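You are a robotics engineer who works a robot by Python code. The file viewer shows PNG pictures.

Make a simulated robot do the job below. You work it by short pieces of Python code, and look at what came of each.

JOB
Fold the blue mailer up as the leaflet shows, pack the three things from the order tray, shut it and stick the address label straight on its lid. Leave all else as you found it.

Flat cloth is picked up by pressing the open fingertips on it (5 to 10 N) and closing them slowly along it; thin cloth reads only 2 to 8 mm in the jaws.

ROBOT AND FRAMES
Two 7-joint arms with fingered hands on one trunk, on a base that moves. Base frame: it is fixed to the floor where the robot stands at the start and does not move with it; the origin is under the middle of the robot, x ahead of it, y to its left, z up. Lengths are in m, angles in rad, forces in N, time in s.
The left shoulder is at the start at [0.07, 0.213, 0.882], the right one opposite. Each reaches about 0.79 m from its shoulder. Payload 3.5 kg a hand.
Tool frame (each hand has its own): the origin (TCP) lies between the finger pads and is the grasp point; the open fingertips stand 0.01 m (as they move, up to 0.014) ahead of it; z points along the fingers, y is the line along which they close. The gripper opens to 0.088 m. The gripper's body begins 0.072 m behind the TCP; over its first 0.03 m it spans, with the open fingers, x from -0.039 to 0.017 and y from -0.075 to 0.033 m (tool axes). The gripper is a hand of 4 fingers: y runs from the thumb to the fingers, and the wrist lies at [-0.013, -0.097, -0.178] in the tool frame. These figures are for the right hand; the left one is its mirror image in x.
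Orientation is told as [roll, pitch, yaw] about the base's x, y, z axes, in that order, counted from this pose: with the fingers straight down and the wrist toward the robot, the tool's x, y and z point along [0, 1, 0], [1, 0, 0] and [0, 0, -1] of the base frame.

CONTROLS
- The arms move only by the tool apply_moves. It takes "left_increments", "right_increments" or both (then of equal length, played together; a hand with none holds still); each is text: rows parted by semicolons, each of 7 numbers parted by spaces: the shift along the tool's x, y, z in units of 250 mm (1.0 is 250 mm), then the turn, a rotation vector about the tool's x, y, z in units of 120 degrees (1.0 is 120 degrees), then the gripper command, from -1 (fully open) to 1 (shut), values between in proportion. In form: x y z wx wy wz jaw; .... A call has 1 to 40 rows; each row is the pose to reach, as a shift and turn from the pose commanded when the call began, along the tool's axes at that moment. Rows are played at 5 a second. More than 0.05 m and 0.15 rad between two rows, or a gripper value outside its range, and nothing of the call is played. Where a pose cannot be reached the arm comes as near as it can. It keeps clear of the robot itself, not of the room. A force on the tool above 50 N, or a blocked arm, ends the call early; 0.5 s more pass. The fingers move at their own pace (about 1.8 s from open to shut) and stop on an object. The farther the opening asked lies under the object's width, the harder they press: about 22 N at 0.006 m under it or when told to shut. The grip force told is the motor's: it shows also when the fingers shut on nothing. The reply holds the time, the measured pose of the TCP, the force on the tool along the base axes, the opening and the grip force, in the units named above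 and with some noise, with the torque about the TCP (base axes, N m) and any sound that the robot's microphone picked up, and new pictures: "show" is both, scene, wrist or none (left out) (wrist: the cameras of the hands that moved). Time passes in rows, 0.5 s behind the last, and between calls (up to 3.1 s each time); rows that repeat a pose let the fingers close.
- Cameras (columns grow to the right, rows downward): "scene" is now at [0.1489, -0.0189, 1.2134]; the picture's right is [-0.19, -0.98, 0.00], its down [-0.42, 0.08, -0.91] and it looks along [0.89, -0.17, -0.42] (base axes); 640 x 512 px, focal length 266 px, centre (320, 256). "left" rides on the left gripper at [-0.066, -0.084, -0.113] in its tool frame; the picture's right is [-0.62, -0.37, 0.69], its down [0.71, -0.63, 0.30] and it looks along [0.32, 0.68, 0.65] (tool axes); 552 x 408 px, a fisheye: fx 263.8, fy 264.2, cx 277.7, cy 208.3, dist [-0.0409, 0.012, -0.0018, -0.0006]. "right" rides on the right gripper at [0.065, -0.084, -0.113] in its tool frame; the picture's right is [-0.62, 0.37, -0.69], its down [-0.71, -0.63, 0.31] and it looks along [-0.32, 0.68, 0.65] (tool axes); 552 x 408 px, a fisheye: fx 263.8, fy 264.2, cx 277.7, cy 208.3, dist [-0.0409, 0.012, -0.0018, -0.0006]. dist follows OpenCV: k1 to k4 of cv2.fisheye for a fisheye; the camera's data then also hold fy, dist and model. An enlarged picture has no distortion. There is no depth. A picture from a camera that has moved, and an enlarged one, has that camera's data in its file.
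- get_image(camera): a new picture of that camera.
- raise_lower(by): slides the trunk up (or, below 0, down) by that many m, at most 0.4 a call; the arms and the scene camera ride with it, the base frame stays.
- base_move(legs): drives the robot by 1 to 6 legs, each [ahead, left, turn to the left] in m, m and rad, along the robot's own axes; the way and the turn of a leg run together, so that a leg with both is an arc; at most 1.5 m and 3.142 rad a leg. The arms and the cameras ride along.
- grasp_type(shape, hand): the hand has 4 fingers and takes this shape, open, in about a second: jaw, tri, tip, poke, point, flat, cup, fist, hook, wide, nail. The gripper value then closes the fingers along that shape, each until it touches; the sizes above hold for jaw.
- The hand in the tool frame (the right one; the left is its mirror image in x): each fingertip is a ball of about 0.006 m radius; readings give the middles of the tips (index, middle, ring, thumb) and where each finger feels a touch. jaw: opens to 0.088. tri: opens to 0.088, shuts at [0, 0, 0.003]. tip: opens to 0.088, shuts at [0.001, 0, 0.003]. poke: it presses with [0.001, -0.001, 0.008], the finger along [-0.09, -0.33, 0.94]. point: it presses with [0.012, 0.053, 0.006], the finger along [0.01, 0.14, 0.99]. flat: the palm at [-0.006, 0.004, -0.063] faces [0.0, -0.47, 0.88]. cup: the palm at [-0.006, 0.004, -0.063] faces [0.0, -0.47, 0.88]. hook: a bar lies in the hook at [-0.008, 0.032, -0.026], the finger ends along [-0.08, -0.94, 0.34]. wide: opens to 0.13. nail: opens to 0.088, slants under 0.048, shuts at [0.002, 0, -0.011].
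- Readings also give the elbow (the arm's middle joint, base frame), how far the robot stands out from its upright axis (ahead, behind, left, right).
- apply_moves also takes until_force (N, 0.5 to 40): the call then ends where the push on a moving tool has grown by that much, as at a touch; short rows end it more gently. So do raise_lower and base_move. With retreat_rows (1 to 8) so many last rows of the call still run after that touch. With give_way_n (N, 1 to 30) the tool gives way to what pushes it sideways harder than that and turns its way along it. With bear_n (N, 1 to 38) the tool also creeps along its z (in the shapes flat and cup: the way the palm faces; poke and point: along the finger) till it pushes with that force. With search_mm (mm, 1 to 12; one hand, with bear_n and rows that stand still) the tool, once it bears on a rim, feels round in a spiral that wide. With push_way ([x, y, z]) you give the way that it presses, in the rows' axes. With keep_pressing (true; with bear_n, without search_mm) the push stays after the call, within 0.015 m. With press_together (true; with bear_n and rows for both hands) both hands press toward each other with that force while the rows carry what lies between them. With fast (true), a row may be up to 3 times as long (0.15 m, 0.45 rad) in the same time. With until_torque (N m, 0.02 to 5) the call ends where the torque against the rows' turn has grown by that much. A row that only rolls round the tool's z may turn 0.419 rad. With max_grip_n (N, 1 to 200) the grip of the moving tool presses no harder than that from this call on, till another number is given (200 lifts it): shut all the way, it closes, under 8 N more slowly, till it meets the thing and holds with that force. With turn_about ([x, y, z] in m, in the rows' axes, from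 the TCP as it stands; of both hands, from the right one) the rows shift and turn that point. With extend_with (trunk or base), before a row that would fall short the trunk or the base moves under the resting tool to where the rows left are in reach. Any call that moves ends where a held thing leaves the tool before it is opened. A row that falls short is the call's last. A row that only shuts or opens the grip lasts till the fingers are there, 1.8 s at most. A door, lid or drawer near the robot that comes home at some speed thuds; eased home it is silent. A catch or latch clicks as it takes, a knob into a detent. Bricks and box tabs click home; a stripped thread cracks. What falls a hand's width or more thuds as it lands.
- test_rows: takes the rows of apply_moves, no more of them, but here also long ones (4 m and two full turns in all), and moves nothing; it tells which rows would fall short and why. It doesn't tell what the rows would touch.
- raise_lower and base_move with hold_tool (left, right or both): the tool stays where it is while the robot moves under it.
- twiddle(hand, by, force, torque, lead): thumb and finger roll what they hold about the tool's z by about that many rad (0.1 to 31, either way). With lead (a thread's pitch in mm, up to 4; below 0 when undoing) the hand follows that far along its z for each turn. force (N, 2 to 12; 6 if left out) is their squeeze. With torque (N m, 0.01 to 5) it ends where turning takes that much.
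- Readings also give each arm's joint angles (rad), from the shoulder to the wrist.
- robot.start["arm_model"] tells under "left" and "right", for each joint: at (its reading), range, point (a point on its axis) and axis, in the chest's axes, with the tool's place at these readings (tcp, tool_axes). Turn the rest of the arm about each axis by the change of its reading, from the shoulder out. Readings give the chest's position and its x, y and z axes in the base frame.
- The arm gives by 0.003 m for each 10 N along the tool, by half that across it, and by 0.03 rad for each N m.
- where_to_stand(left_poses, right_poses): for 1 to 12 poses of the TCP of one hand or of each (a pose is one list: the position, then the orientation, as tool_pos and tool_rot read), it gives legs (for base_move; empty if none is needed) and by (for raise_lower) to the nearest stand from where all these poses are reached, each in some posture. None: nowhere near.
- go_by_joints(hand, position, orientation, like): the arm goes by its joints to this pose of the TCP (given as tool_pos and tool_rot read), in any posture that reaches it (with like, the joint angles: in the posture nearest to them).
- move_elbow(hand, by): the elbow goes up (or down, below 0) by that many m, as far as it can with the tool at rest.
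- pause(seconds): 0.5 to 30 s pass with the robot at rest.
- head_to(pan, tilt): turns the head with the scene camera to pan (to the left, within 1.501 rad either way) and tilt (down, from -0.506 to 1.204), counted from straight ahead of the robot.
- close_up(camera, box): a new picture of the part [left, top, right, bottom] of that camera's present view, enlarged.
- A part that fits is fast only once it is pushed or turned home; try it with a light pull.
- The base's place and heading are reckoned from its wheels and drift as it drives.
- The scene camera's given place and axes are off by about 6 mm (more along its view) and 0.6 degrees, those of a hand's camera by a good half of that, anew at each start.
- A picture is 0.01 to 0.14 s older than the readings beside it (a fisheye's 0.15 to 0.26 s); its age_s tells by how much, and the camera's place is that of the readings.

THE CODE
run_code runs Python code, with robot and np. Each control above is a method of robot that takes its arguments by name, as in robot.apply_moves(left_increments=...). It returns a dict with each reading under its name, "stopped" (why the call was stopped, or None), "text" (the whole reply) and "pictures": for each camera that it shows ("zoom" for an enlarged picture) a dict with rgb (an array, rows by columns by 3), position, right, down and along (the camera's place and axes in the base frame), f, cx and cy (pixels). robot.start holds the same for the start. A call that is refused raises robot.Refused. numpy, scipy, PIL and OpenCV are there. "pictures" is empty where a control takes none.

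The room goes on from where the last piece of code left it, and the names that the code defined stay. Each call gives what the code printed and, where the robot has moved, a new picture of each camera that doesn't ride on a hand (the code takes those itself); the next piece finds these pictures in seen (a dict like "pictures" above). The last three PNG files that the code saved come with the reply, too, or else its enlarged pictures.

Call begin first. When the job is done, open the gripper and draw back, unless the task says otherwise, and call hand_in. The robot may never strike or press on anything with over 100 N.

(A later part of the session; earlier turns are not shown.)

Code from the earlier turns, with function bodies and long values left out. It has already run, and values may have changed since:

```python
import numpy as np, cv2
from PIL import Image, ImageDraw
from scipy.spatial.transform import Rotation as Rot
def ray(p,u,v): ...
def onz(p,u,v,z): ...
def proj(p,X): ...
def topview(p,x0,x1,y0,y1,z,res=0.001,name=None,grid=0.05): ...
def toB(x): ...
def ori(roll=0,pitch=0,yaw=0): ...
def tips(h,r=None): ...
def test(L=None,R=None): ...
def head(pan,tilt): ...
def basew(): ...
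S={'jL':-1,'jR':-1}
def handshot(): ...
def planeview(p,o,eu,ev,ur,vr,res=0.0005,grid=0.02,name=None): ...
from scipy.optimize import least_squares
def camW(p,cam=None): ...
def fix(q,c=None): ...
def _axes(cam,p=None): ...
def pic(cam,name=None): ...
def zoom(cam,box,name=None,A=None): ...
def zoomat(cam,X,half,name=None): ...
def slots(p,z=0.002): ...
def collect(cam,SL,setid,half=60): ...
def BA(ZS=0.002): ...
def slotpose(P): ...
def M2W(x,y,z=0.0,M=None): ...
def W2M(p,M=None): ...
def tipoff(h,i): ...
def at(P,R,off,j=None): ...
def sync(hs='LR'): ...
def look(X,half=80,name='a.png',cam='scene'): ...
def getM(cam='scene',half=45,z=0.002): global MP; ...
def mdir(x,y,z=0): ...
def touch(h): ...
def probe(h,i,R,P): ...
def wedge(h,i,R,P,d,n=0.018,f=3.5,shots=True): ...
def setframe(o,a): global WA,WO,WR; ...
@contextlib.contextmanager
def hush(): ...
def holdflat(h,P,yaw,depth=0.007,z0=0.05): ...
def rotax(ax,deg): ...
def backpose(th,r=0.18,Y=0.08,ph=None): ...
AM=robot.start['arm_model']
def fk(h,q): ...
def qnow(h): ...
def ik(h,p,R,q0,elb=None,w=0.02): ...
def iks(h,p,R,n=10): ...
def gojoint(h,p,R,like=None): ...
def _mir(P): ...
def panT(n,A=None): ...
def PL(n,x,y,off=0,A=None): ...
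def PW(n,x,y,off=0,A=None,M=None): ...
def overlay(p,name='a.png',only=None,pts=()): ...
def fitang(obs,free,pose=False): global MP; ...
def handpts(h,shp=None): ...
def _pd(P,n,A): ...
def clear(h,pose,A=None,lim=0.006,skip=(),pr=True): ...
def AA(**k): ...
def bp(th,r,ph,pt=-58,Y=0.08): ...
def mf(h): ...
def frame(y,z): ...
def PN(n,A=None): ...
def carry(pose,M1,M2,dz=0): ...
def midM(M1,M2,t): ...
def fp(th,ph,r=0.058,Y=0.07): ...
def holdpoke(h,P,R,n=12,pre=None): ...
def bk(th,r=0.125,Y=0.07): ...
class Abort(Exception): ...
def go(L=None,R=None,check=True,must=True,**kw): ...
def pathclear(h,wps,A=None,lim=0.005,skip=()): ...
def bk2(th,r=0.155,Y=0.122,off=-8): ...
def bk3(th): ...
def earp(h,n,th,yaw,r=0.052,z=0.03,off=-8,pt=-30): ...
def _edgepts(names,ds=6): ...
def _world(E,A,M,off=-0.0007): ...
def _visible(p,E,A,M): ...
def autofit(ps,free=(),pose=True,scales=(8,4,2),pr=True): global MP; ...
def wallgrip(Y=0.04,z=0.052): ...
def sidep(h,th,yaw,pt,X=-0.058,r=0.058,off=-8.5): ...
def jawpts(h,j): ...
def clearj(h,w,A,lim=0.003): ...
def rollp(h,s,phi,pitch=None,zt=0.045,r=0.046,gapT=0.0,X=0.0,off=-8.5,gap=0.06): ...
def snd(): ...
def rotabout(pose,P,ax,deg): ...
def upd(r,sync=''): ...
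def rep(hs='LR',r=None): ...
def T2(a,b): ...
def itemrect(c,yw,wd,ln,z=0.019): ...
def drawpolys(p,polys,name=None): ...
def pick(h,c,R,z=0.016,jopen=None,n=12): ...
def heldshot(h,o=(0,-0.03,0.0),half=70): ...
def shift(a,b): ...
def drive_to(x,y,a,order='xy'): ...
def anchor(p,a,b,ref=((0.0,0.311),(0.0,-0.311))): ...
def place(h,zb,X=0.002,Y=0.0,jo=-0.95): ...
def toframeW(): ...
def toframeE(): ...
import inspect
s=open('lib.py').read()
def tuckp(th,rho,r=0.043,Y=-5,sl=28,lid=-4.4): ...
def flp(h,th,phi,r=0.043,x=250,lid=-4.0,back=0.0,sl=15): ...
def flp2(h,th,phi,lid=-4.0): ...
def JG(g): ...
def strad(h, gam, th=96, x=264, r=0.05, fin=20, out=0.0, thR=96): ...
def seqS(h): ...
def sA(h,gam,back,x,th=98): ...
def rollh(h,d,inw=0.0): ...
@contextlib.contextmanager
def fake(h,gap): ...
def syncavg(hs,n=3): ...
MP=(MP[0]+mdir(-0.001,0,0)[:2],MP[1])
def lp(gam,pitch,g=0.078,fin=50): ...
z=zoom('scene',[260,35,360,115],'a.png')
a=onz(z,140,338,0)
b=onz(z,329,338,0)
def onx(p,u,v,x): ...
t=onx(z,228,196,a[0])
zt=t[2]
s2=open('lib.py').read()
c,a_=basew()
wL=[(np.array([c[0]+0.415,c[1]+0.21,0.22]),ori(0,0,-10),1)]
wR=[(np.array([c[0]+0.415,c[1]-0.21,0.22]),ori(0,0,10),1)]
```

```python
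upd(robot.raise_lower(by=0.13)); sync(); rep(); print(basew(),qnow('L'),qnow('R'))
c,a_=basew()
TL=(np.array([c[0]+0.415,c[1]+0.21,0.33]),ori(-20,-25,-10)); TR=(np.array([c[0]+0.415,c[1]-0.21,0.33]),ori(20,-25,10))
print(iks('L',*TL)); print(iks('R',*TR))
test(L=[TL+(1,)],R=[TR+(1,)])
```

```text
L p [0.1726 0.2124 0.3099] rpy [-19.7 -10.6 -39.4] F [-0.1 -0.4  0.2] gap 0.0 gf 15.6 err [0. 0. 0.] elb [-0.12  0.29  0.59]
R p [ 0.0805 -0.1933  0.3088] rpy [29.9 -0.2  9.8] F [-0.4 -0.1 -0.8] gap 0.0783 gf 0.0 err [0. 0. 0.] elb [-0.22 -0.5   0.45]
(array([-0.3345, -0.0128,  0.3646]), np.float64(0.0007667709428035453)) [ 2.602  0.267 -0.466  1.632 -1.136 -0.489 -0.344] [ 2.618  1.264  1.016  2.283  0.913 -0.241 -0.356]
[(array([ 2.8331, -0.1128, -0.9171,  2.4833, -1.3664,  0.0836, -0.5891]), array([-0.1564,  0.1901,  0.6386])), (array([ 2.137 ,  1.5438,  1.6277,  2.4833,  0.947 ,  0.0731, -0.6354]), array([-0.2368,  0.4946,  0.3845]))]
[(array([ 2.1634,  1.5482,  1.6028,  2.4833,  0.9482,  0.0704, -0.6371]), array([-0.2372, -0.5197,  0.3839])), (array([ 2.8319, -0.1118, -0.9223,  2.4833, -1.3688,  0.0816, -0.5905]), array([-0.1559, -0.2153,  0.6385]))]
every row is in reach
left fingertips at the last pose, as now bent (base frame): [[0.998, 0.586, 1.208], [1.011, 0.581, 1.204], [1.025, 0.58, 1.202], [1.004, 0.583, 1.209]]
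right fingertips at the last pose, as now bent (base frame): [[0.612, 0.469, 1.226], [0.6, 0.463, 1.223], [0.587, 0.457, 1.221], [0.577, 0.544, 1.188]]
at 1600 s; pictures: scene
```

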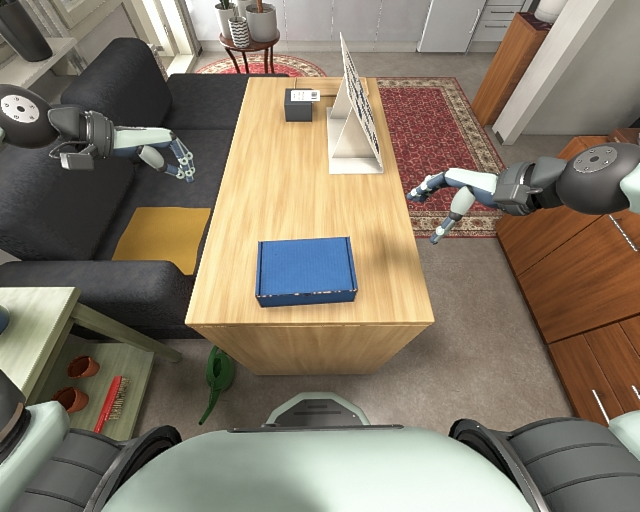

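```python
TL=(np.array([c[0]+0.415,c[1]+0.21,0.33]),ori(-10,-10,-5)); TR=(np.array([c[0]+0.415,c[1]-0.21,0.33]),ori(10,-10,5))
print(iks('L',*TL))
gojoint('L',*TL,like=[2.2,1.4,1.5,2.4,0.9,0,-0.6])
go(R=[TR+(1,)])
print(qnow('L'),qnow('R'))
MPE=MP
toframeW(); print(basew())
print(S['r']['text'][-900:])
```

```text
[(array([ 2.5759,  1.1753,  1.2983,  2.4076,  1.2545, -0.0315, -0.306 ]), array([-0.1844,  0.462 ,  0.4761]))]
L p [0.08   0.1977 0.3298] rpy [-10.1 -10.1  -4.8] F [ 0.2 -0.6 -1. ] gap 0.0 gf 16.1 err [-0.5  0.5 -0.2] elb [-0.21  0.46  0.48]
R p [ 0.0797 -0.2225  0.3295] rpy [ 10.4 -10.    5.1] F [1.  0.1 0.8] gap 0.0382 gf 0.0 err [-0.8  0.3 -0.5] elb [-0.22 -0.49  0.49]
[ 2.653  1.171  1.208  2.416  1.218 -0.031 -0.298] [ 2.723  1.162  1.126  2.416  1.182 -0.044 -0.297]
(array([0.2975, 0.3354, 0.3653]), np.float64(-1.570029555852093))
]
left_joint angles: [2.653, 1.171, 1.208, 2.416, 1.218, -0.031, -0.298]
left_elbow: [1.2064, 0.9213, 1.3627]
right_tool_pos: [0.5921, 0.506, 1.2102]
right_tool_rot: [0.181, -0.173, -1.29]
right_contact_force: [-0.3, 0.5, -0.4]
right_mean force: [-0.29, -0.15, -0.03]
right_moment: [-0.04, -0.01, -0.01]
right_finger_gap: 0.0215
right_gripper_force: 0.0
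right_shape: jaw
right_fingertips: [[0.0053, 0.0172, 0.0028], [-0.009, 0.0149, 0.0035], [-0.0232, 0.0148, 0.0002], [-0.0001, -0.0181, 0.003]]
right_joint angles: [2.723, 1.161, 1.122, 2.419, 1.182, -0.04, -0.295]
right_elbow: [0.2738, 0.7464, 1.3657]
trunk travel left (down, up): [-0.806, 0.034]
robot x, y, heading: [0.7129, 0.9755, -1.379]
stands out: [0.48, 0.264, 0.539, 0.539]
chest position: [0.7162, 0.9535, 1.2453]
chest axes: [[0.1931, -0.981, -0.0167], [0.9812, 0.1932, -0.0001], [0.0033, -0.0164, 0.9999]]
head pan, tilt: [0.002, 1.0]
at 1605 s; pictures: scene
```

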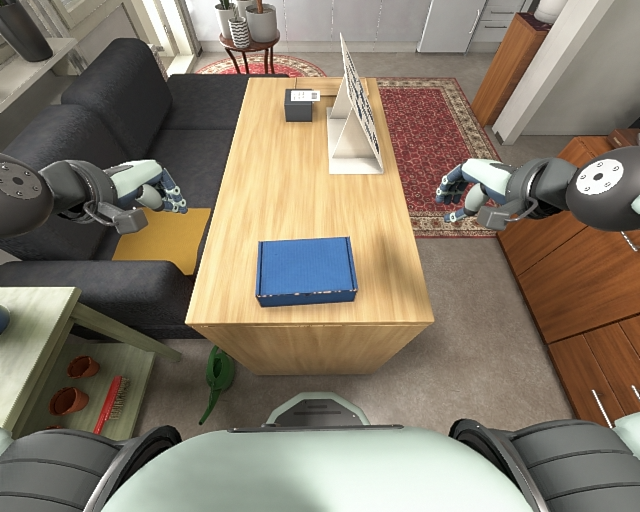

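```python
drive_to(0.30,0.45,-np.pi/2)
p=head(-1.2,0.5); Image.fromarray(p['rgb']).save('a.png'); p=head(0,0.8)
```

```text
(array([0.3015, 0.4507, 0.3647]), np.float64(-1.5689114615550135))
at 1612 s; pictures: scene, a.png
```

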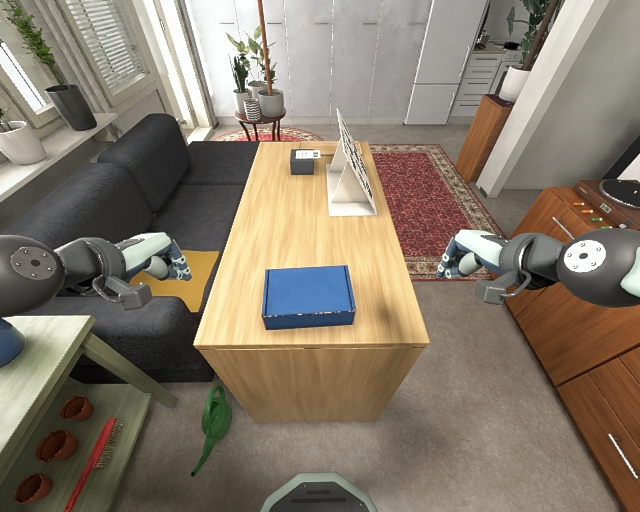

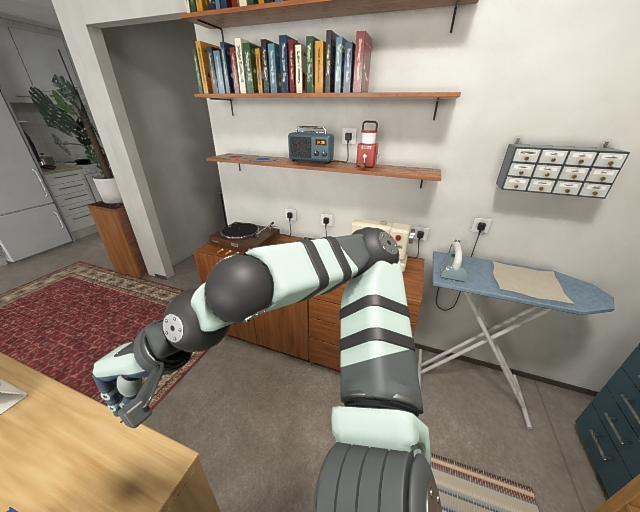

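```python
drive_to(-0.25,0.45,0.0)
drive_to(-0.43,0.40,0.0)
drive_to(-0.43,-1.10,0.0)
sync(); p=head(0,0.9); p=pic('scene','s.png')
```

```text
(array([-0.2519,  0.4521,  0.3655]), np.float64(0.01726044430515948))
(array([-0.4316,  0.3998,  0.3646]), np.float64(0.004003234515709149))
(array([-0.4207, -1.087 ,  0.3659]), np.float64(0.01492756943178645))
at 1635 s; pictures: scene, s.png
```

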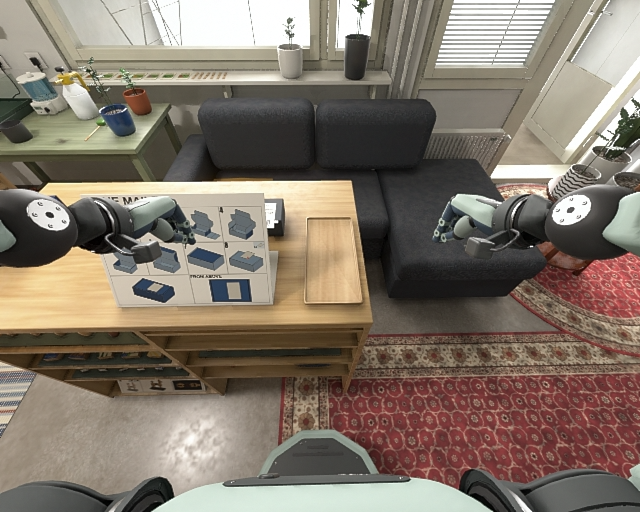

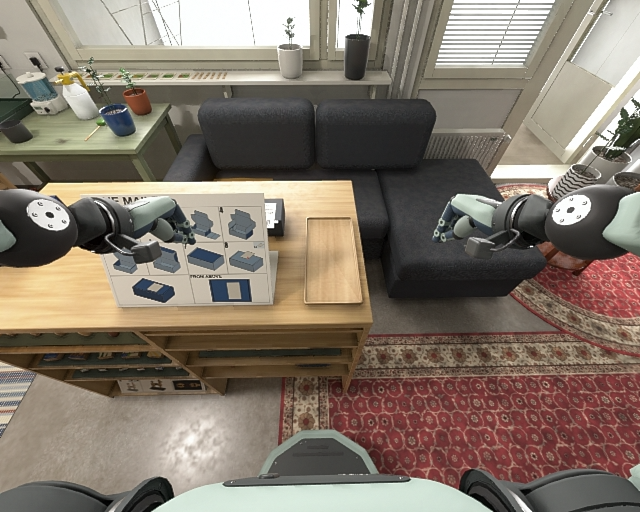

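```python
z1=zoom('scene',[180,235,285,310],'a.png'); z2=zoom('scene',[230,170,430,340],'b.png')
print(z2['rgb'].shape)
```

```text
(512, 640, 3)
at 1638 s; pictures: a.png, b.png
```

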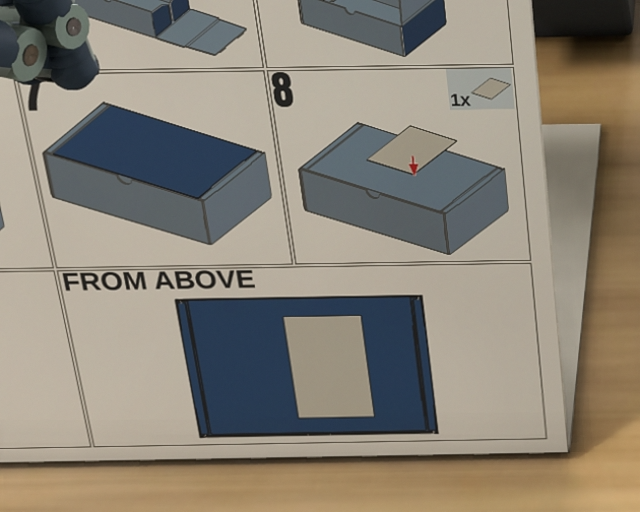

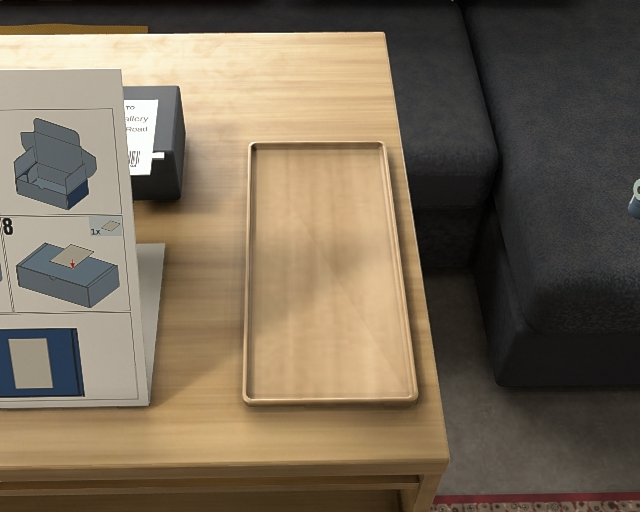

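```python
z3=zoom('scene',[205,270,258,310],'a.png')
anchor(z2,(384.5,32),(448,458),ref=((0.632,-1.221),(0.008,-1.221)))
z2=zoom('scene',[230,170,430,340],'b.png')
for uv in [(248,142),(386,141),(418,402),(243,403)]: print(uv,onz(z2,*uv,0.012))
for uv in [(165,243),(150,405),(180,199)]: print(uv,onz(z2,*uv,0.0))
for uv in [(158,100),(151,174),(178,86)]: print(uv,onz(z2,*uv,0.074))
```

```text
[ 0.6324 -1.2215  0.    ] [ 0.0101 -1.2328  0.    ] 0.6224557512268102
shift [-0.0208 -0.0121  0.    ] 1.0374489093641168 (array([-0.4193, -1.0672,  0.3659]), np.float64(-0.0031793298578416842))
(248, 142) [ 0.4025 -1.0382  0.012 ]
(386, 141) [ 0.4025 -1.2009  0.012 ]
(418, 402) [ 0.0581 -1.1985  0.012 ]
(243, 403) [ 0.0592 -1.0391  0.012 ]
(165, 243) [ 0.2592 -0.9509  0.    ]
(150, 405) [ 0.0648 -0.9527  0.    ]
(180, 199) [ 0.3234 -0.9626  0.    ]
(158, 100) [ 0.4053 -0.9399  0.074 ]
(151, 174) [ 0.29   -0.9427  0.074 ]
(178, 86) [ 0.4292 -0.9605  0.074 ]
at 1641 s; pictures: scene, a.png, b.png
```

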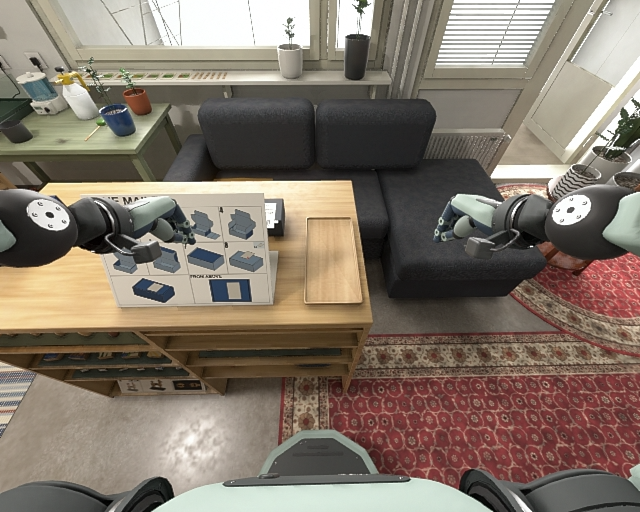

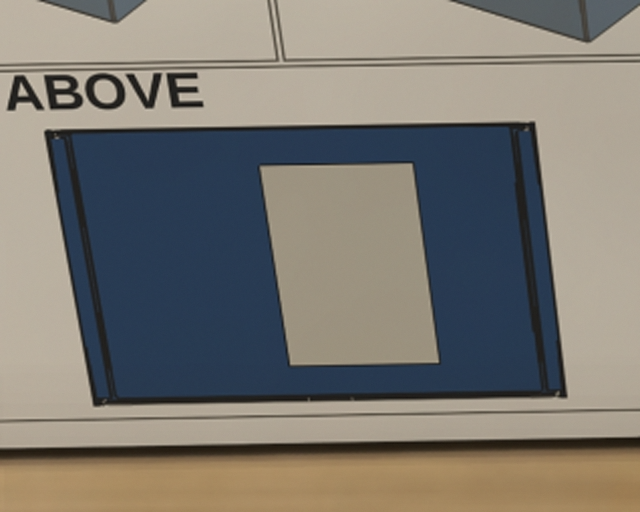

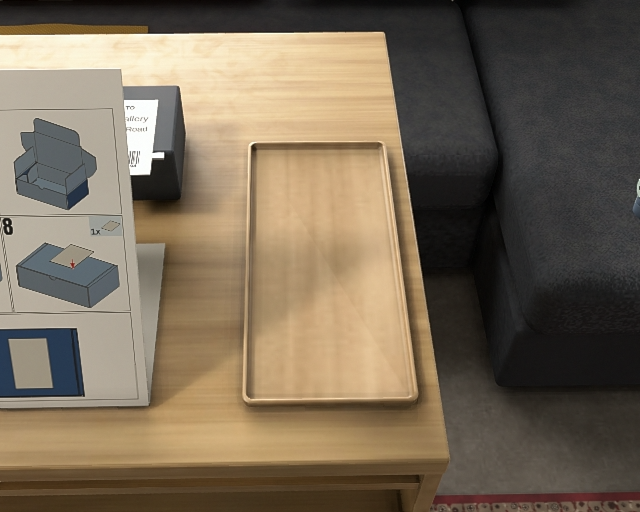

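```python
Hm=cv2.getPerspectiveTransform(np.float32([(46,130),(535,122),(567,397),(94,405)]),np.float32([(79,121),(79,-121),(-79,-121),(-79,121)]))
q=cv2.perspectiveTransform(np.float32([[(259,165),(413,162),(440,363),(290,366),(330,399)]]),Hm)[0]; print(q,q[:4].mean(0))
p=head(-0.9,1.0); p=pic('scene','a.png')
for uv in [(387,298)]: pass
tv=topview(p,-0.9,0.9,-2.6,-0.9,-0.88,0.003,'b.png',0.2)
p=head(0,0.9)
```

```text
[[ 57.5653  18.4944]
 [ 57.8276 -58.1108]
 [-57.6727 -58.4038]
 [-57.951   18.0497]
 [-77.8103   0.1642]] [ -0.0577 -19.9926]
at 1648 s; pictures: scene, a.png, b.png
```

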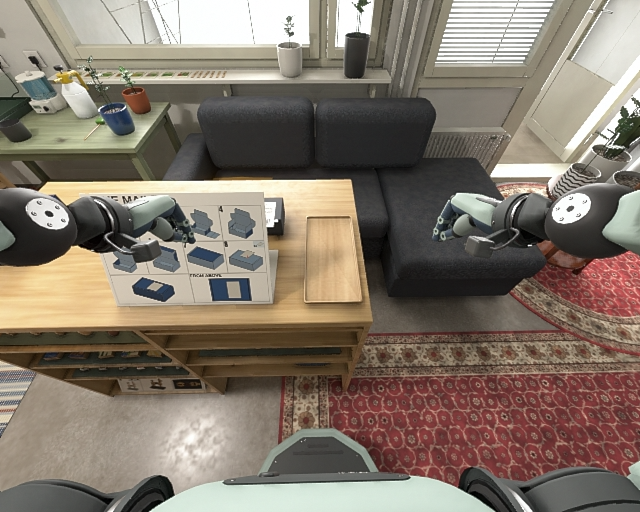

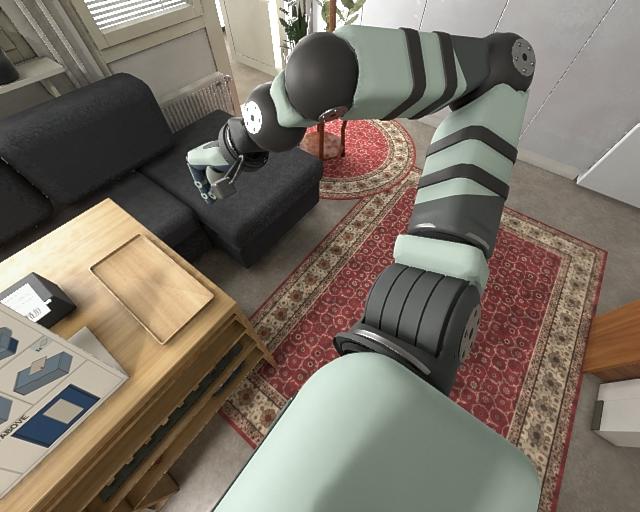

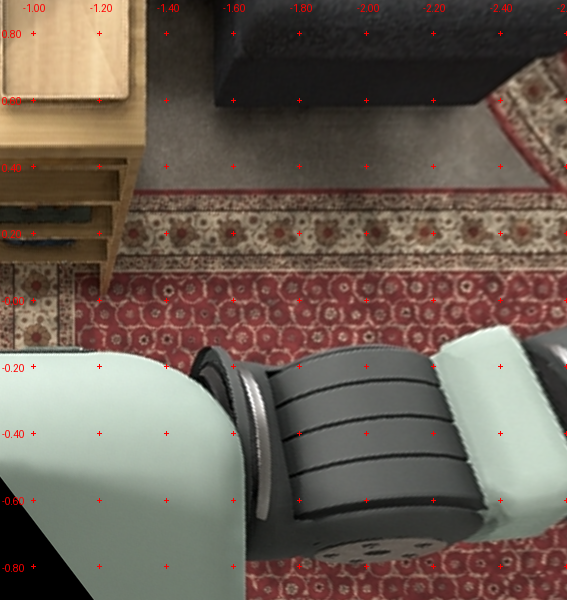

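```python
syncavg('LR',2)
Rt=ori(0,-15,0)
go(R=[(np.array([0.02,-1.15,0.15]),Rt,1),(np.array([0.03,-1.11,0.04]),Rt,1)],hold=2); syncavg('R',2)
zr=zoomat('right',np.array([0.06,-1.12,0.01]),120,'r.png')
print(tips('R'))
z2=zoom('scene',[280,240,400,336],'b.png')
```

```text
R p [ 0.0321 -1.1099  0.0406] rpy [ -0.  -14.7   0. ] F [ 0.2  0.3 -0.6] gap 0.0002 gf 14.1 err [2.1 0.1 0.6] elb [-0.08 -1.2   0.43]
[[ 0.0312 -1.1029  0.0385]
 [ 0.0368 -1.1187  0.0379]
 [ 0.0346 -1.1332  0.0414]
 [ 0.0346 -1.1116  0.0405]]
at 1658 s; pictures: scene, r.png, b.png
```

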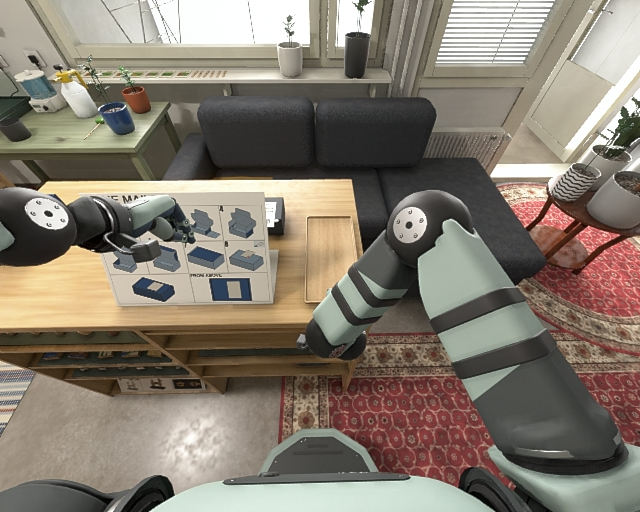

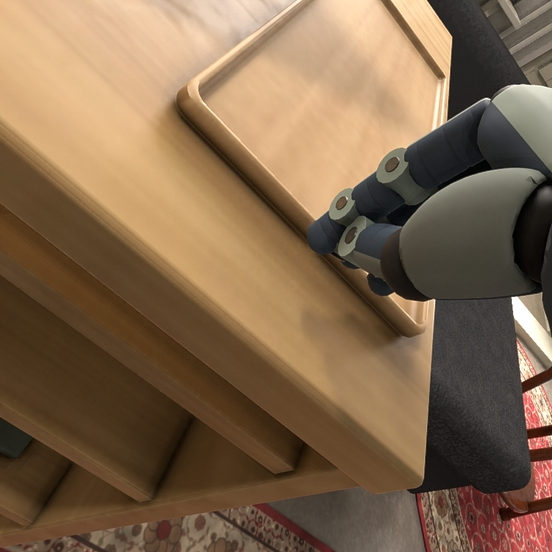

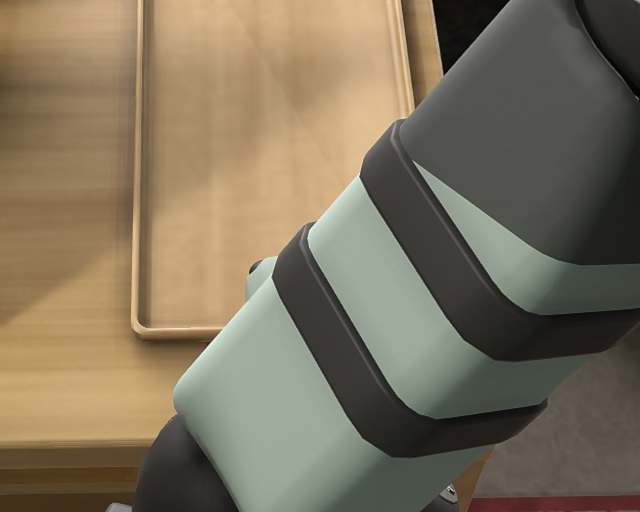

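```python
p0=S['R'][0].copy()
go(R=[(p0+[0,0,-0.026],None)],step=0.005,until_force=3)
go(R=[(p0+[0.030,0,-0.026],None)],step=0.003,until_force=8); print(S['r'].get('right_touch'))
go(R=[(p0+[0.015,0,-0.02],None),(p0+[0.01,0,0.05],None),(np.array([0.0,-1.30,0.25]),ori(10,-10,5))],quiet=True)
z2=zoom('scene',[230,170,430,340],'b.png')
```

```text
R p [ 0.0314 -1.1096  0.0139] rpy [ -0.  -14.7   0. ] F [-0.1 -0.1  0.2] gap 0.0002 gf 13.9 err [-0.7  0.2 -0.8] elb [-0.07 -1.2   0.41]
R p [ 0.0597 -1.1112  0.0154] rpy [ -0.  -14.7   0. ] F [-0.8  0.5  1.2] gap 0.0002 gf 14.1 err [-2.4 -1.3  0.7] elb [-0.07 -1.21  0.41]
None
Traceback (most recent call last):
  File "code193", line 4, in <module>
    go(R=[(p0+[0.015,0,-0.02],None),(p0+[0.01,0,0.05],None),(np.array([0.0,-1.30,0.25]),ori(10,-10,5))],quiet=True)
    ~~^^^^^^^^^^^^^^^^^^^^^^^^^^^^^^^^^^^^^^^^^^^^^^^^^^^^^^^^^^^^^^^^^^^^^^^^^^^^^^^^^^^^^^^^^^^^^^^^^^^^^^^^^^^^^
Abort: right hand would fall short: row 7 (row 7: joint 4 at its end (1 is at the shoulder); short by 0.034 m and 0.017 rad; another posture of the arm reaches the last pose; with extend_with the robot looks for a place from which the rows are in reach) of 8
at 1664 s; pictures: scene
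```

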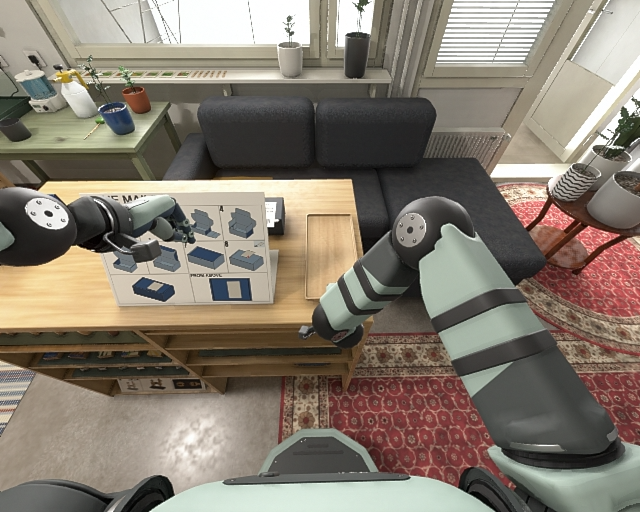

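```python
go(R=[(p0+[0.015,0,-0.02],None),(p0+[0.01,0,0.05],None),(np.array([0.06,-1.36,0.22]),ori(20,-10,5))],quiet=True); rep('R')
z2=zoom('scene',[230,170,430,340],'b.png')
```

```text
R p [ 0.0588 -1.3611  0.2195] rpy [ 20.1 -10.1   5.1] F [-0.2 -0.2 -0.1] gap 0.0002 gf 13.4 err [-1.2 -1.1 -0.5] elb [-0.31 -1.57  0.4 ]
at 1671 s; pictures: scene, b.png
```

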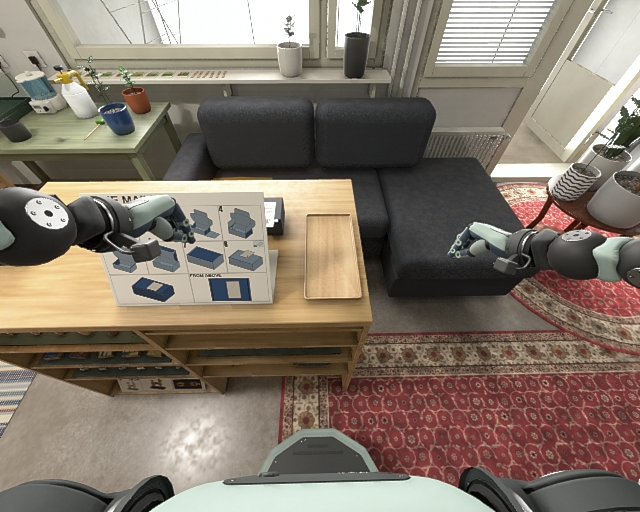

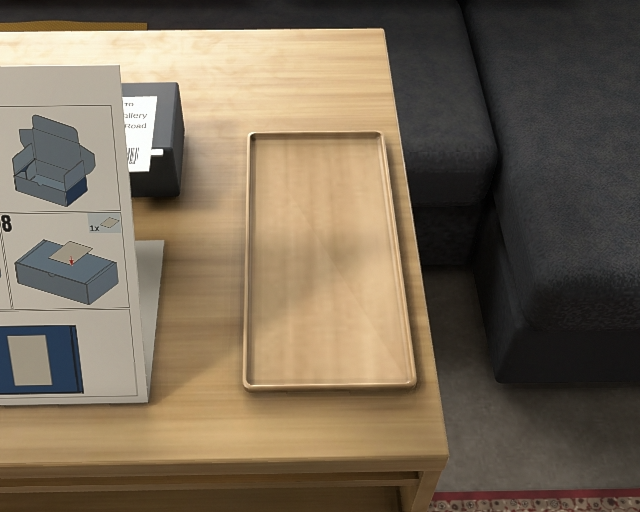

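```python
for uv in [(247,132),(383,131),(416,387),(243,388)]: print(uv,onz(z2,*uv,0.012))
def asif(pose,st):
    # pose in W, seen from stand st=(x,y,zshoulder,heading) -> the same relative pose for the present stand
    c,h=basew(); Rz=rotax([0,0,1],np.degrees(h-st[3])); return (c+Rz@(pose[0]-np.array(st[:3])),Rz@pose[1])
def PU(yaw,tilt=0): 
    a=np.radians(yaw); return frame([0,0,-1],[np.cos(a),np.sin(a),0])
Ppick=np.array([0.302,-0.91,0.074])
rg=np.array(AM['right']['range'])
for st in [(-0.32,-1.0,0.25,0),(-0.31,-1.05,0.30,0.0),(-0.30,-1.2,0.30,0.6),(-0.24,-1.42,0.30,0.8),(-0.05,-1.55,0.3,1.3),(0.0,-1.55,0.3,1.57)]:
    for yw in (45,55):
        sol=iks('R',*asif((Ppick,PU(yw)),st),n=6)
        print(st,yw,[(q.round(2).tolist(),round(float(np.minimum(q-rg[:,0],rg[:,1]-q).min()),2)) for q,e in sol])
```

```text
(247, 132) [ 0.4142 -1.0379  0.012 ]
(383, 131) [ 0.414  -1.1993  0.012 ]
(416, 387) [ 0.07   -1.1988  0.012 ]
(243, 388) [ 0.0713 -1.0396  0.012 ]
(-0.32, -1.0, 0.25, 0) 45 [([1.57, 0.3, 1.44, 1.49, 0.56, 0.32, 1.83], 0.7)]
(-0.32, -1.0, 0.25, 0) 55 [([1.59, 0.32, 1.38, 1.43, 0.48, 0.09, 1.7], 0.73)]
(-0.31, -1.05, 0.3, 0.0) 45 [([1.4, 0.15, 1.49, 1.35, 0.51, 0.41, 1.71], 0.55)]
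(-0.31, -1.05, 0.3, 0.0) 55 [([1.45, 0.18, 1.42, 1.3, 0.45, 0.17, 1.61], 0.58)]
(-0.3, -1.2, 0.3, 0.6) 45 [([1.54, 0.53, 1.31, 1.6, 0.58, 0.69, 2.18], 0.82), ([2.11, -0.32, -0.03, 1.63, -0.05, 0.47, -2.97], 0.03)]
(-0.3, -1.2, 0.3, 0.6) 55 [([1.61, 0.59, 1.18, 1.62, 0.4, 0.5, 2.02], 0.9)]
(-0.24, -1.42, 0.3, 0.8) 45 [([1.32, 0.06, 1.74, 0.86, 0.58, 0.79, 1.82], 0.47), ([1.8, -0.37, 0.18, 0.91, 0.39, 0.03, -2.95], 0.03)]
(-0.24, -1.42, 0.3, 0.8) 55 [([1.37, 0.17, 1.63, 0.96, 0.57, 0.6, 1.82], 0.57), ([1.86, -0.37, 0.0, 1.04, 0.09, 0.1, -2.93], 0.03)]
(-0.05, -1.55, 0.3, 1.3) 45 [([1.81, -0.28, 0.26, 0.98, 0.78, 0.01, -2.71], 0.12), ([1.13, 0.22, 2.07, 1.06, 0.52, 1.32, 1.8], 0.49), ([1.3, 0.18, 1.85, 0.94, 0.89, 1.15, 2.27], 0.58)]
(-0.05, -1.55, 0.3, 1.3) 55 [([1.91, -0.21, 0.23, 1.2, 0.59, 0.15, -2.77], 0.19), ([1.2, 0.33, 1.95, 1.17, 0.73, 1.13, 1.98], 0.62), ([1.41, 0.3, 1.6, 1.12, 0.9, 0.93, 2.4], 0.56)]
(0.0, -1.55, 0.3, 1.57) 45 [([1.96, -0.08, 0.25, 1.37, 0.87, 0.13, -2.48], 0.32), ([0.86, 0.49, 2.19, 1.46, -0.3, 1.6, 1.14], 0.38), ([1.35, 0.44, 1.76, 1.17, 1.44, 1.14, 2.97], 0.03)]
(0.0, -1.55, 0.3, 1.57) 55 [([2.03, -0.03, 0.2, 1.54, 0.7, 0.29, -2.56], 0.37), ([0.9, 0.57, 2.36, 1.5, 0.91, 1.43, 2.05], 0.2), ([1.07, 0.58, 2.16, 1.43, 1.19, 1.32, 2.43], 0.27)]
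at 1671 s; pictures: none, as the robot has not moved
```

```python
c,h=basew()
go(L=[(np.array([c[0]+0.39,c[1]+0.33,0.38]),ori(-25,-10,-10))],quiet=True)
go(R=[(np.array([0.05,-1.33,0.28]),ori(45,-25,15))],quiet=True)
drive_to(-0.32,-1.04,0.0)
upd(robot.raise_lower(by=-0.09)); syncavg('LR',2); rep(); print(qnow('R'))
Ph=np.array([0.24,-1.07,0.16])
print(iks('R',Ph,PU(45)))
w=[(np.array([0.20,-1.15,0.18]),frame([0.7,-0.7,0],[0.7,0.7,-0.3]),0.3),(Ph,PU(45),0.3)]
test(R=w)
p=pic('scene','s.png')
```

```text
(array([-0.3165, -1.0383,  0.3691]), np.float64(-0.0033956949779915166))
L p [ 0.0737 -0.7061  0.2892] rpy [-25.1 -10.1 -10.2] F [ 0.  -0.9  0.3] gap 0.0 gf 15.8 err [0. 0. 0.] elb [-0.23 -0.53  0.3 ]
R p [ 0.1498 -1.3011  0.1896] rpy [ 45.  -25.2  15. ] F [ 0.4  0.7 -0.3] gap 0.0002 gf 14.6 err [ 0.  0. -0.] elb [-0.23 -1.55  0.26]
[ 2.71   1.635  0.466  1.979  0.365 -0.478 -1.03 ]
[(array([1.969 , 0.707 , 1.1131, 2.0114, 0.4496, 0.2466, 2.0214]), array([-0.0233, -1.4236,  0.3639]))]
every row is in reach
right fingertips at the last pose, as now bent (base frame): [[0.935, -0.445, 1.039], [0.924, -0.435, 1.035], [0.91, -0.432, 1.037], [0.929, -0.442, 1.039]]
at 1683 s; pictures: scene, s.png
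```

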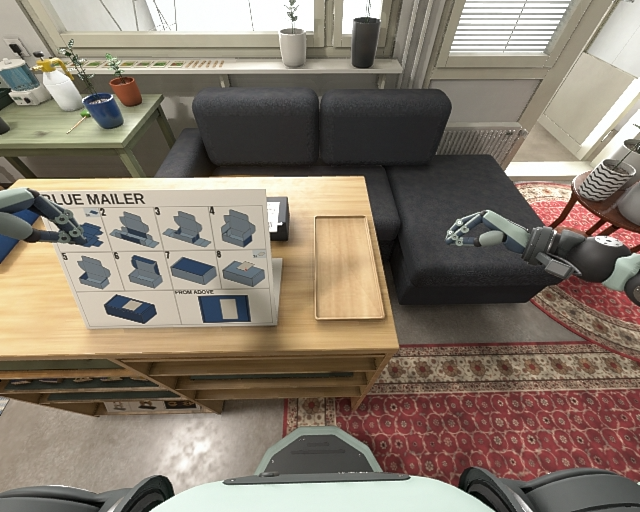

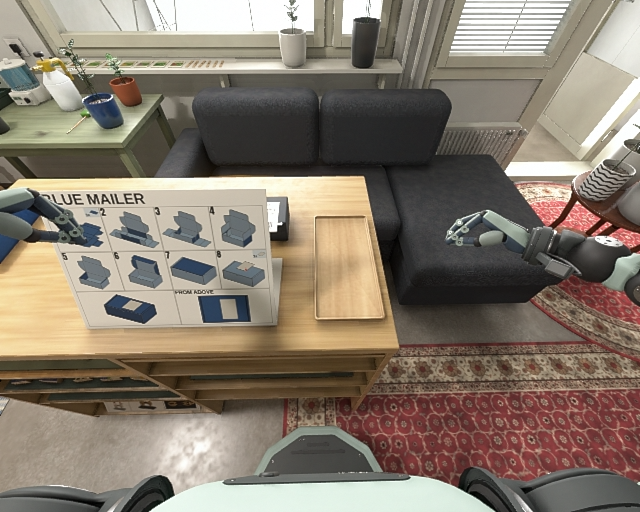

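```python
go(R=w,hold=2); syncavg('R',2); print(qnow('R'))
pr=pic('right','r.png'); ZA=zoomat('right',np.array([0.34,-0.90,0.06]),60,'a.png'); p=pic('scene')
print(np.array(S['r']['right_fingertips']))
```

```text
R p [ 0.2398 -1.0711  0.1589] rpy [-73.6  90.  151.6] F [0.6 0.7 0.3] gap 0.0311 gf 0.0 err [-0.2 -1.1 -1.1] elb [-0.02 -1.43  0.25]
[1.466 0.756 1.838 1.99  0.901 0.333 1.847]
[[ 0.0049  0.021   0.0023]
 [-0.009   0.0224  0.0031]
 [-0.022   0.0216  0.0002]
 [ 0.0001 -0.0216  0.0021]]
at 1693 s; pictures: scene, r.png, a.png
```

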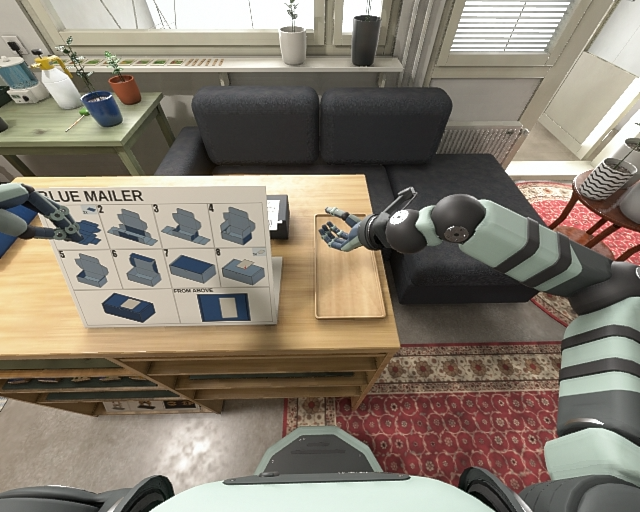

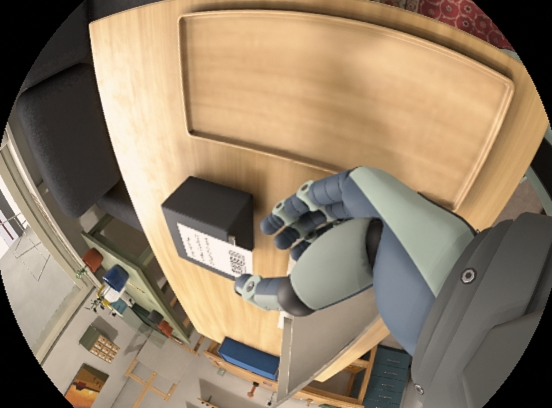

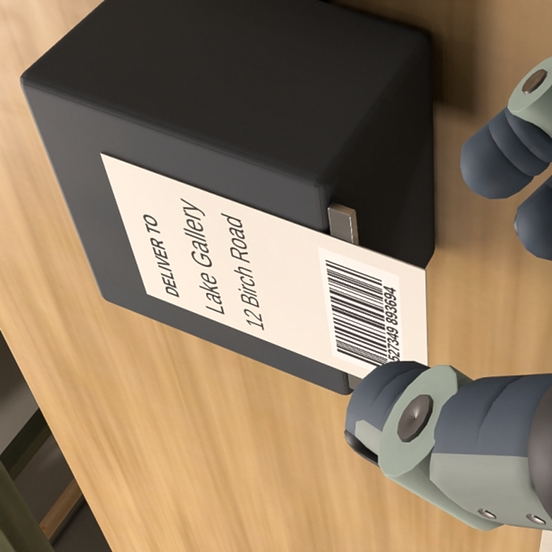

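```python
go(R=[(np.array([0.29,-1.05,0.16]),None)],quiet=True,hold=3); ZB=zoomat('right',np.array([0.34,-0.90,0.07]),65,'a.png')
go(R=[(np.array([0.24,-1.03,0.10]),None)],quiet=True,hold=3); ZC=zoomat('right',np.array([0.34,-0.90,0.07]),70,'b.png'); rep('R')
```

```text
R p [ 0.2377 -1.0289  0.1001] rpy [-61.3  89.9 164.1] F [ 0.4 -0.3 -0.3] gap 0.0311 gf 0.0 err [-2.3  1.1  0.1] elb [-0.   -1.41  0.22]
at 1696 s; pictures: scene, a.png, b.png
```

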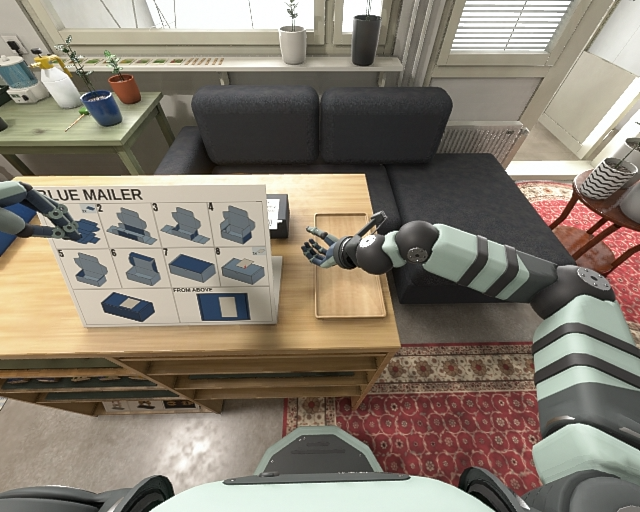

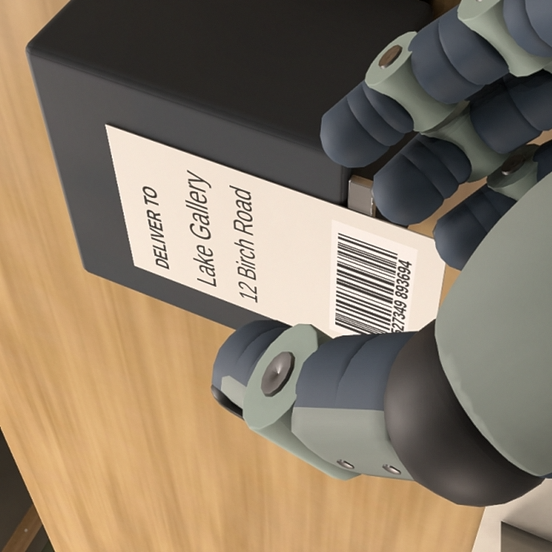

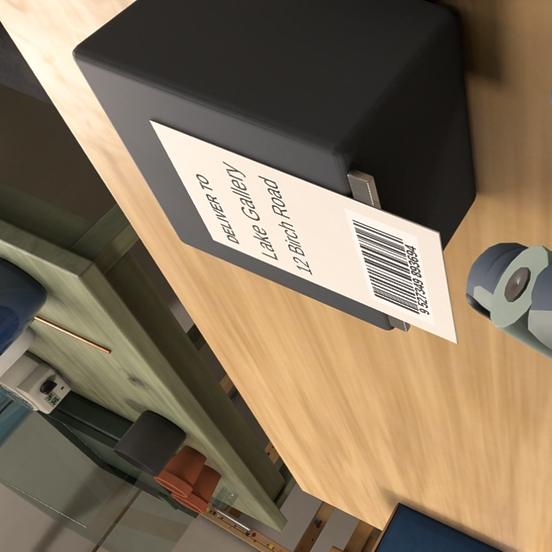

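```python
obs=[(ZA,0,(101,153)),(ZA,1,(147,295)),(ZA,3,(426,268)),(ZB,0,(106,124)),(ZB,1,(134,266)),(ZC,0,(149,120)),(ZC,1,(216,243)),(ZC,2,(457,343)),(ZC,3,(441,233))]
LW,LL=0.0762,0.1155
def lcorn(v,LL=LL,LW=LW):
    R=Rot.from_euler('ZYX',v[3:6]).as_matrix(); return np.array(v[:3])+np.array([[LL/2,-LW/2,0],[LL/2,LW/2,0],[-LL/2,LW/2,0],[-LL/2,-LW/2,0]])@R.T
def f(v): C=lcorn(np.r_[v[:4],0,0],v[4],v[5]); return np.concatenate([proj(p,C[i])[0]-uv for p,i,uv in obs])
r=least_squares(f,[0.35,-0.9,0.074,0,0.115,0.076],x_scale=0.01); print(r.x,r.fun.round(1))
def f2(v): C=lcorn(v); return np.concatenate([proj(p,C[i])[0]-uv for p,i,uv in obs])
r2=least_squares(f2,[0.35,-0.9,0.074,0,0,0],x_scale=0.01); print(r2.x,r2.fun.round(1)); print(lcorn(r2.x))
zl_=r.x[2]
print(onz(ZC,372,177,zl_-0.001),onz(ZC,348,172,zl_-0.001),onz(ZC,407,331,zl_-0.001),onz(ZA,355,209,zl_-0.001), onz(ZC,462,15,0),onz(ZC,476,200,0))
```

```text
[ 0.3437 -0.9023  0.0752  0.0118  0.1157  0.0768] [-1.7 -3.3 -0.2 -3.6 -2.8 -0.4 -0.2  1.3  1.8  1.9  2.6  0.7 -0.2 -1.6  2.4  3.4 -0.6  1.6]
[ 0.3437 -0.9024  0.0751  0.0089 -0.0088  0.0034] [-1.6 -2.3 -1.4 -3.3 -1.6 -1.3 -0.1  2.3  0.8  2.2  2.6  1.6 -1.5 -1.3  2.6  1.8  0.7  0.5]
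[[ 0.4018 -0.94    0.0755]
 [ 0.4011 -0.8638  0.0757]
 [ 0.2856 -0.8648  0.0747]
 [ 0.2863 -0.941   0.0744]]
[ 0.3094 -0.9574  0.0742] [ 0.3186 -0.9549  0.0742] [ 0.3104 -0.8548  0.0742] [ 0.3088 -0.956   0.0742] [ 0.3191 -0.9613  0.    ] [ 0.3203 -0.8421  0.    ]
at 1696 s; pictures: none, as the robot has not moved
```

```python
syncavg('R',2)
RP=PU(40); PP=np.array([0.2945,-0.915,0.0765])
go(R=[(PP-RP[:,2]*0.075+[0.01,-0.02,0.005],RP,JG(0.024)),(PP-RP[:,2]*0.035,RP,JG(0.024))],step=0.01,until_force=3,hold=2); syncavg('R',2)
print(tips('R'))
pr=pic('right','r.png'); ZD=zoomat('right',np.array([0.30,-0.91,0.075]),70,'a.png'); p=look(np.array([0.2,-0.97,0.12]),60,'s.png')
print([proj(ZD,c)[0].round() for c in lcorn(r2.x)])
```

```text
R p [ 0.2694 -0.9375  0.077 ] rpy [-48.6  89.7 171.3] F [-0.5  0.2 -0.1] gap 0.0237 gf 0.0 err [ 1.7 -0.   0.5] elb [ 0.03 -1.31  0.21]
[[ 0.2748 -0.9398  0.0585]
 [ 0.266  -0.9286  0.0583]
 [ 0.2542 -0.9189  0.0592]
 [ 0.2716 -0.9351  0.0953]]
[array([-106.,   35.]), array([ 27., 244.]), array([396., 375.]), array([350., 163.])]
at 1702 s; pictures: scene, r.png, a.png, s.png
```

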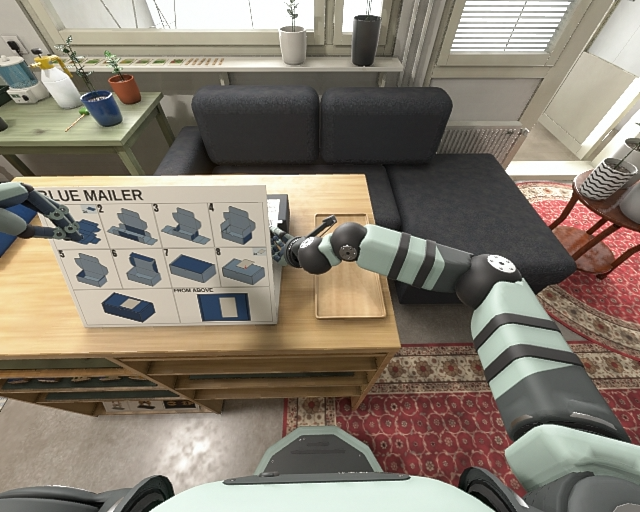

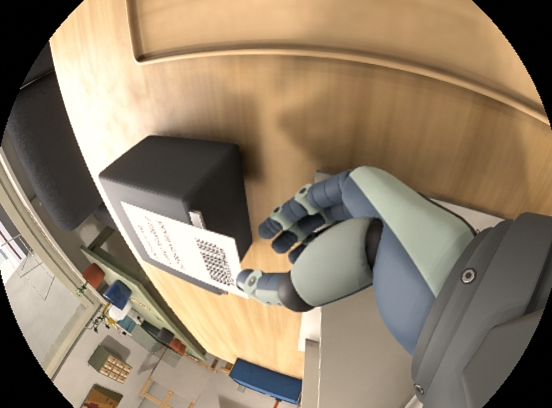

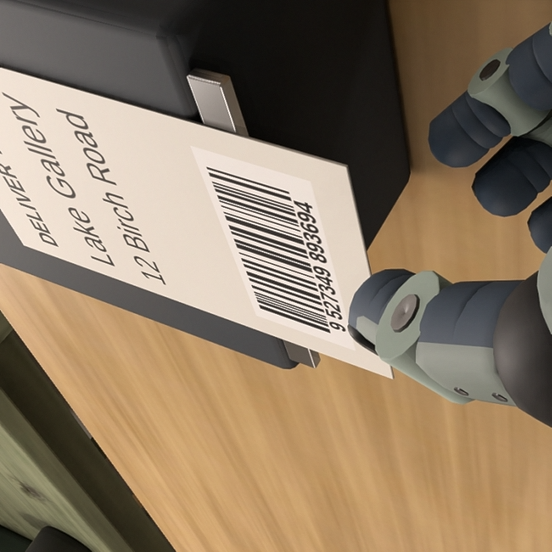

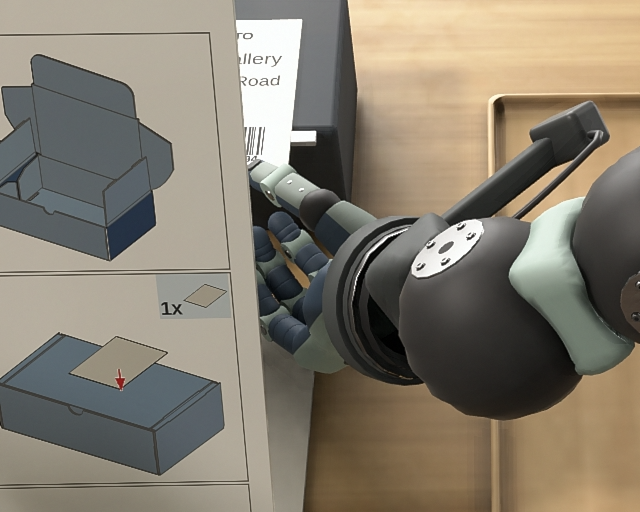

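```python
go(R=[(PP,RP)],step=0.004,until_force=2,hold=2); print(tips('R'),S['r'].get('right_touch'))
pr=pic('right','r.png'); p=look(np.array([0.2,-0.97,0.12]),60,'s.png')
if not S['r']['stopped']:
    go(R=[(None,None,1)],hold=4,max_grip_n=7); print(tips('R'),S['r'].get('right_touch'),mf('R'))
    ZD=zoomat('right',np.array([0.32,-0.91,0.075]),90,'a.png')
```

```text
R p [ 0.2954 -0.9145  0.0769] rpy [133.6  89.6  -6.7] F [-0.2 -0.3  0.6] gap 0.0237 gf 0.0 err [0.9 0.5 0.4] elb [ 0.04 -1.28  0.21]
[[ 0.301  -0.9169  0.0586]
 [ 0.2923 -0.9057  0.0584]
 [ 0.2805 -0.896   0.0591]
 [ 0.2975 -0.9122  0.0954]] None
R p [ 0.2952 -0.9145  0.0767] rpy [133.8  89.8  -6.5] F [0.4 0.7 0. ] gap 0.0001 gf 7.0 err [0.7 0.5 0.2] elb [ 0.04 -1.28  0.21]
[[ 0.2992 -0.9152  0.0754]
 [ 0.2918 -0.9047  0.0727]
 [ 0.2821 -0.896   0.0784]
 [ 0.2963 -0.9118  0.0833]] [[0.0036, -0.0027, 0.0032], [-0.0102, 0.0, 0.0029], None, [-0.0003, -0.0022, 0.0027]] [-0.01 -0.12  0.25]
at 1707 s; pictures: scene, r.png, s.png, a.png
```

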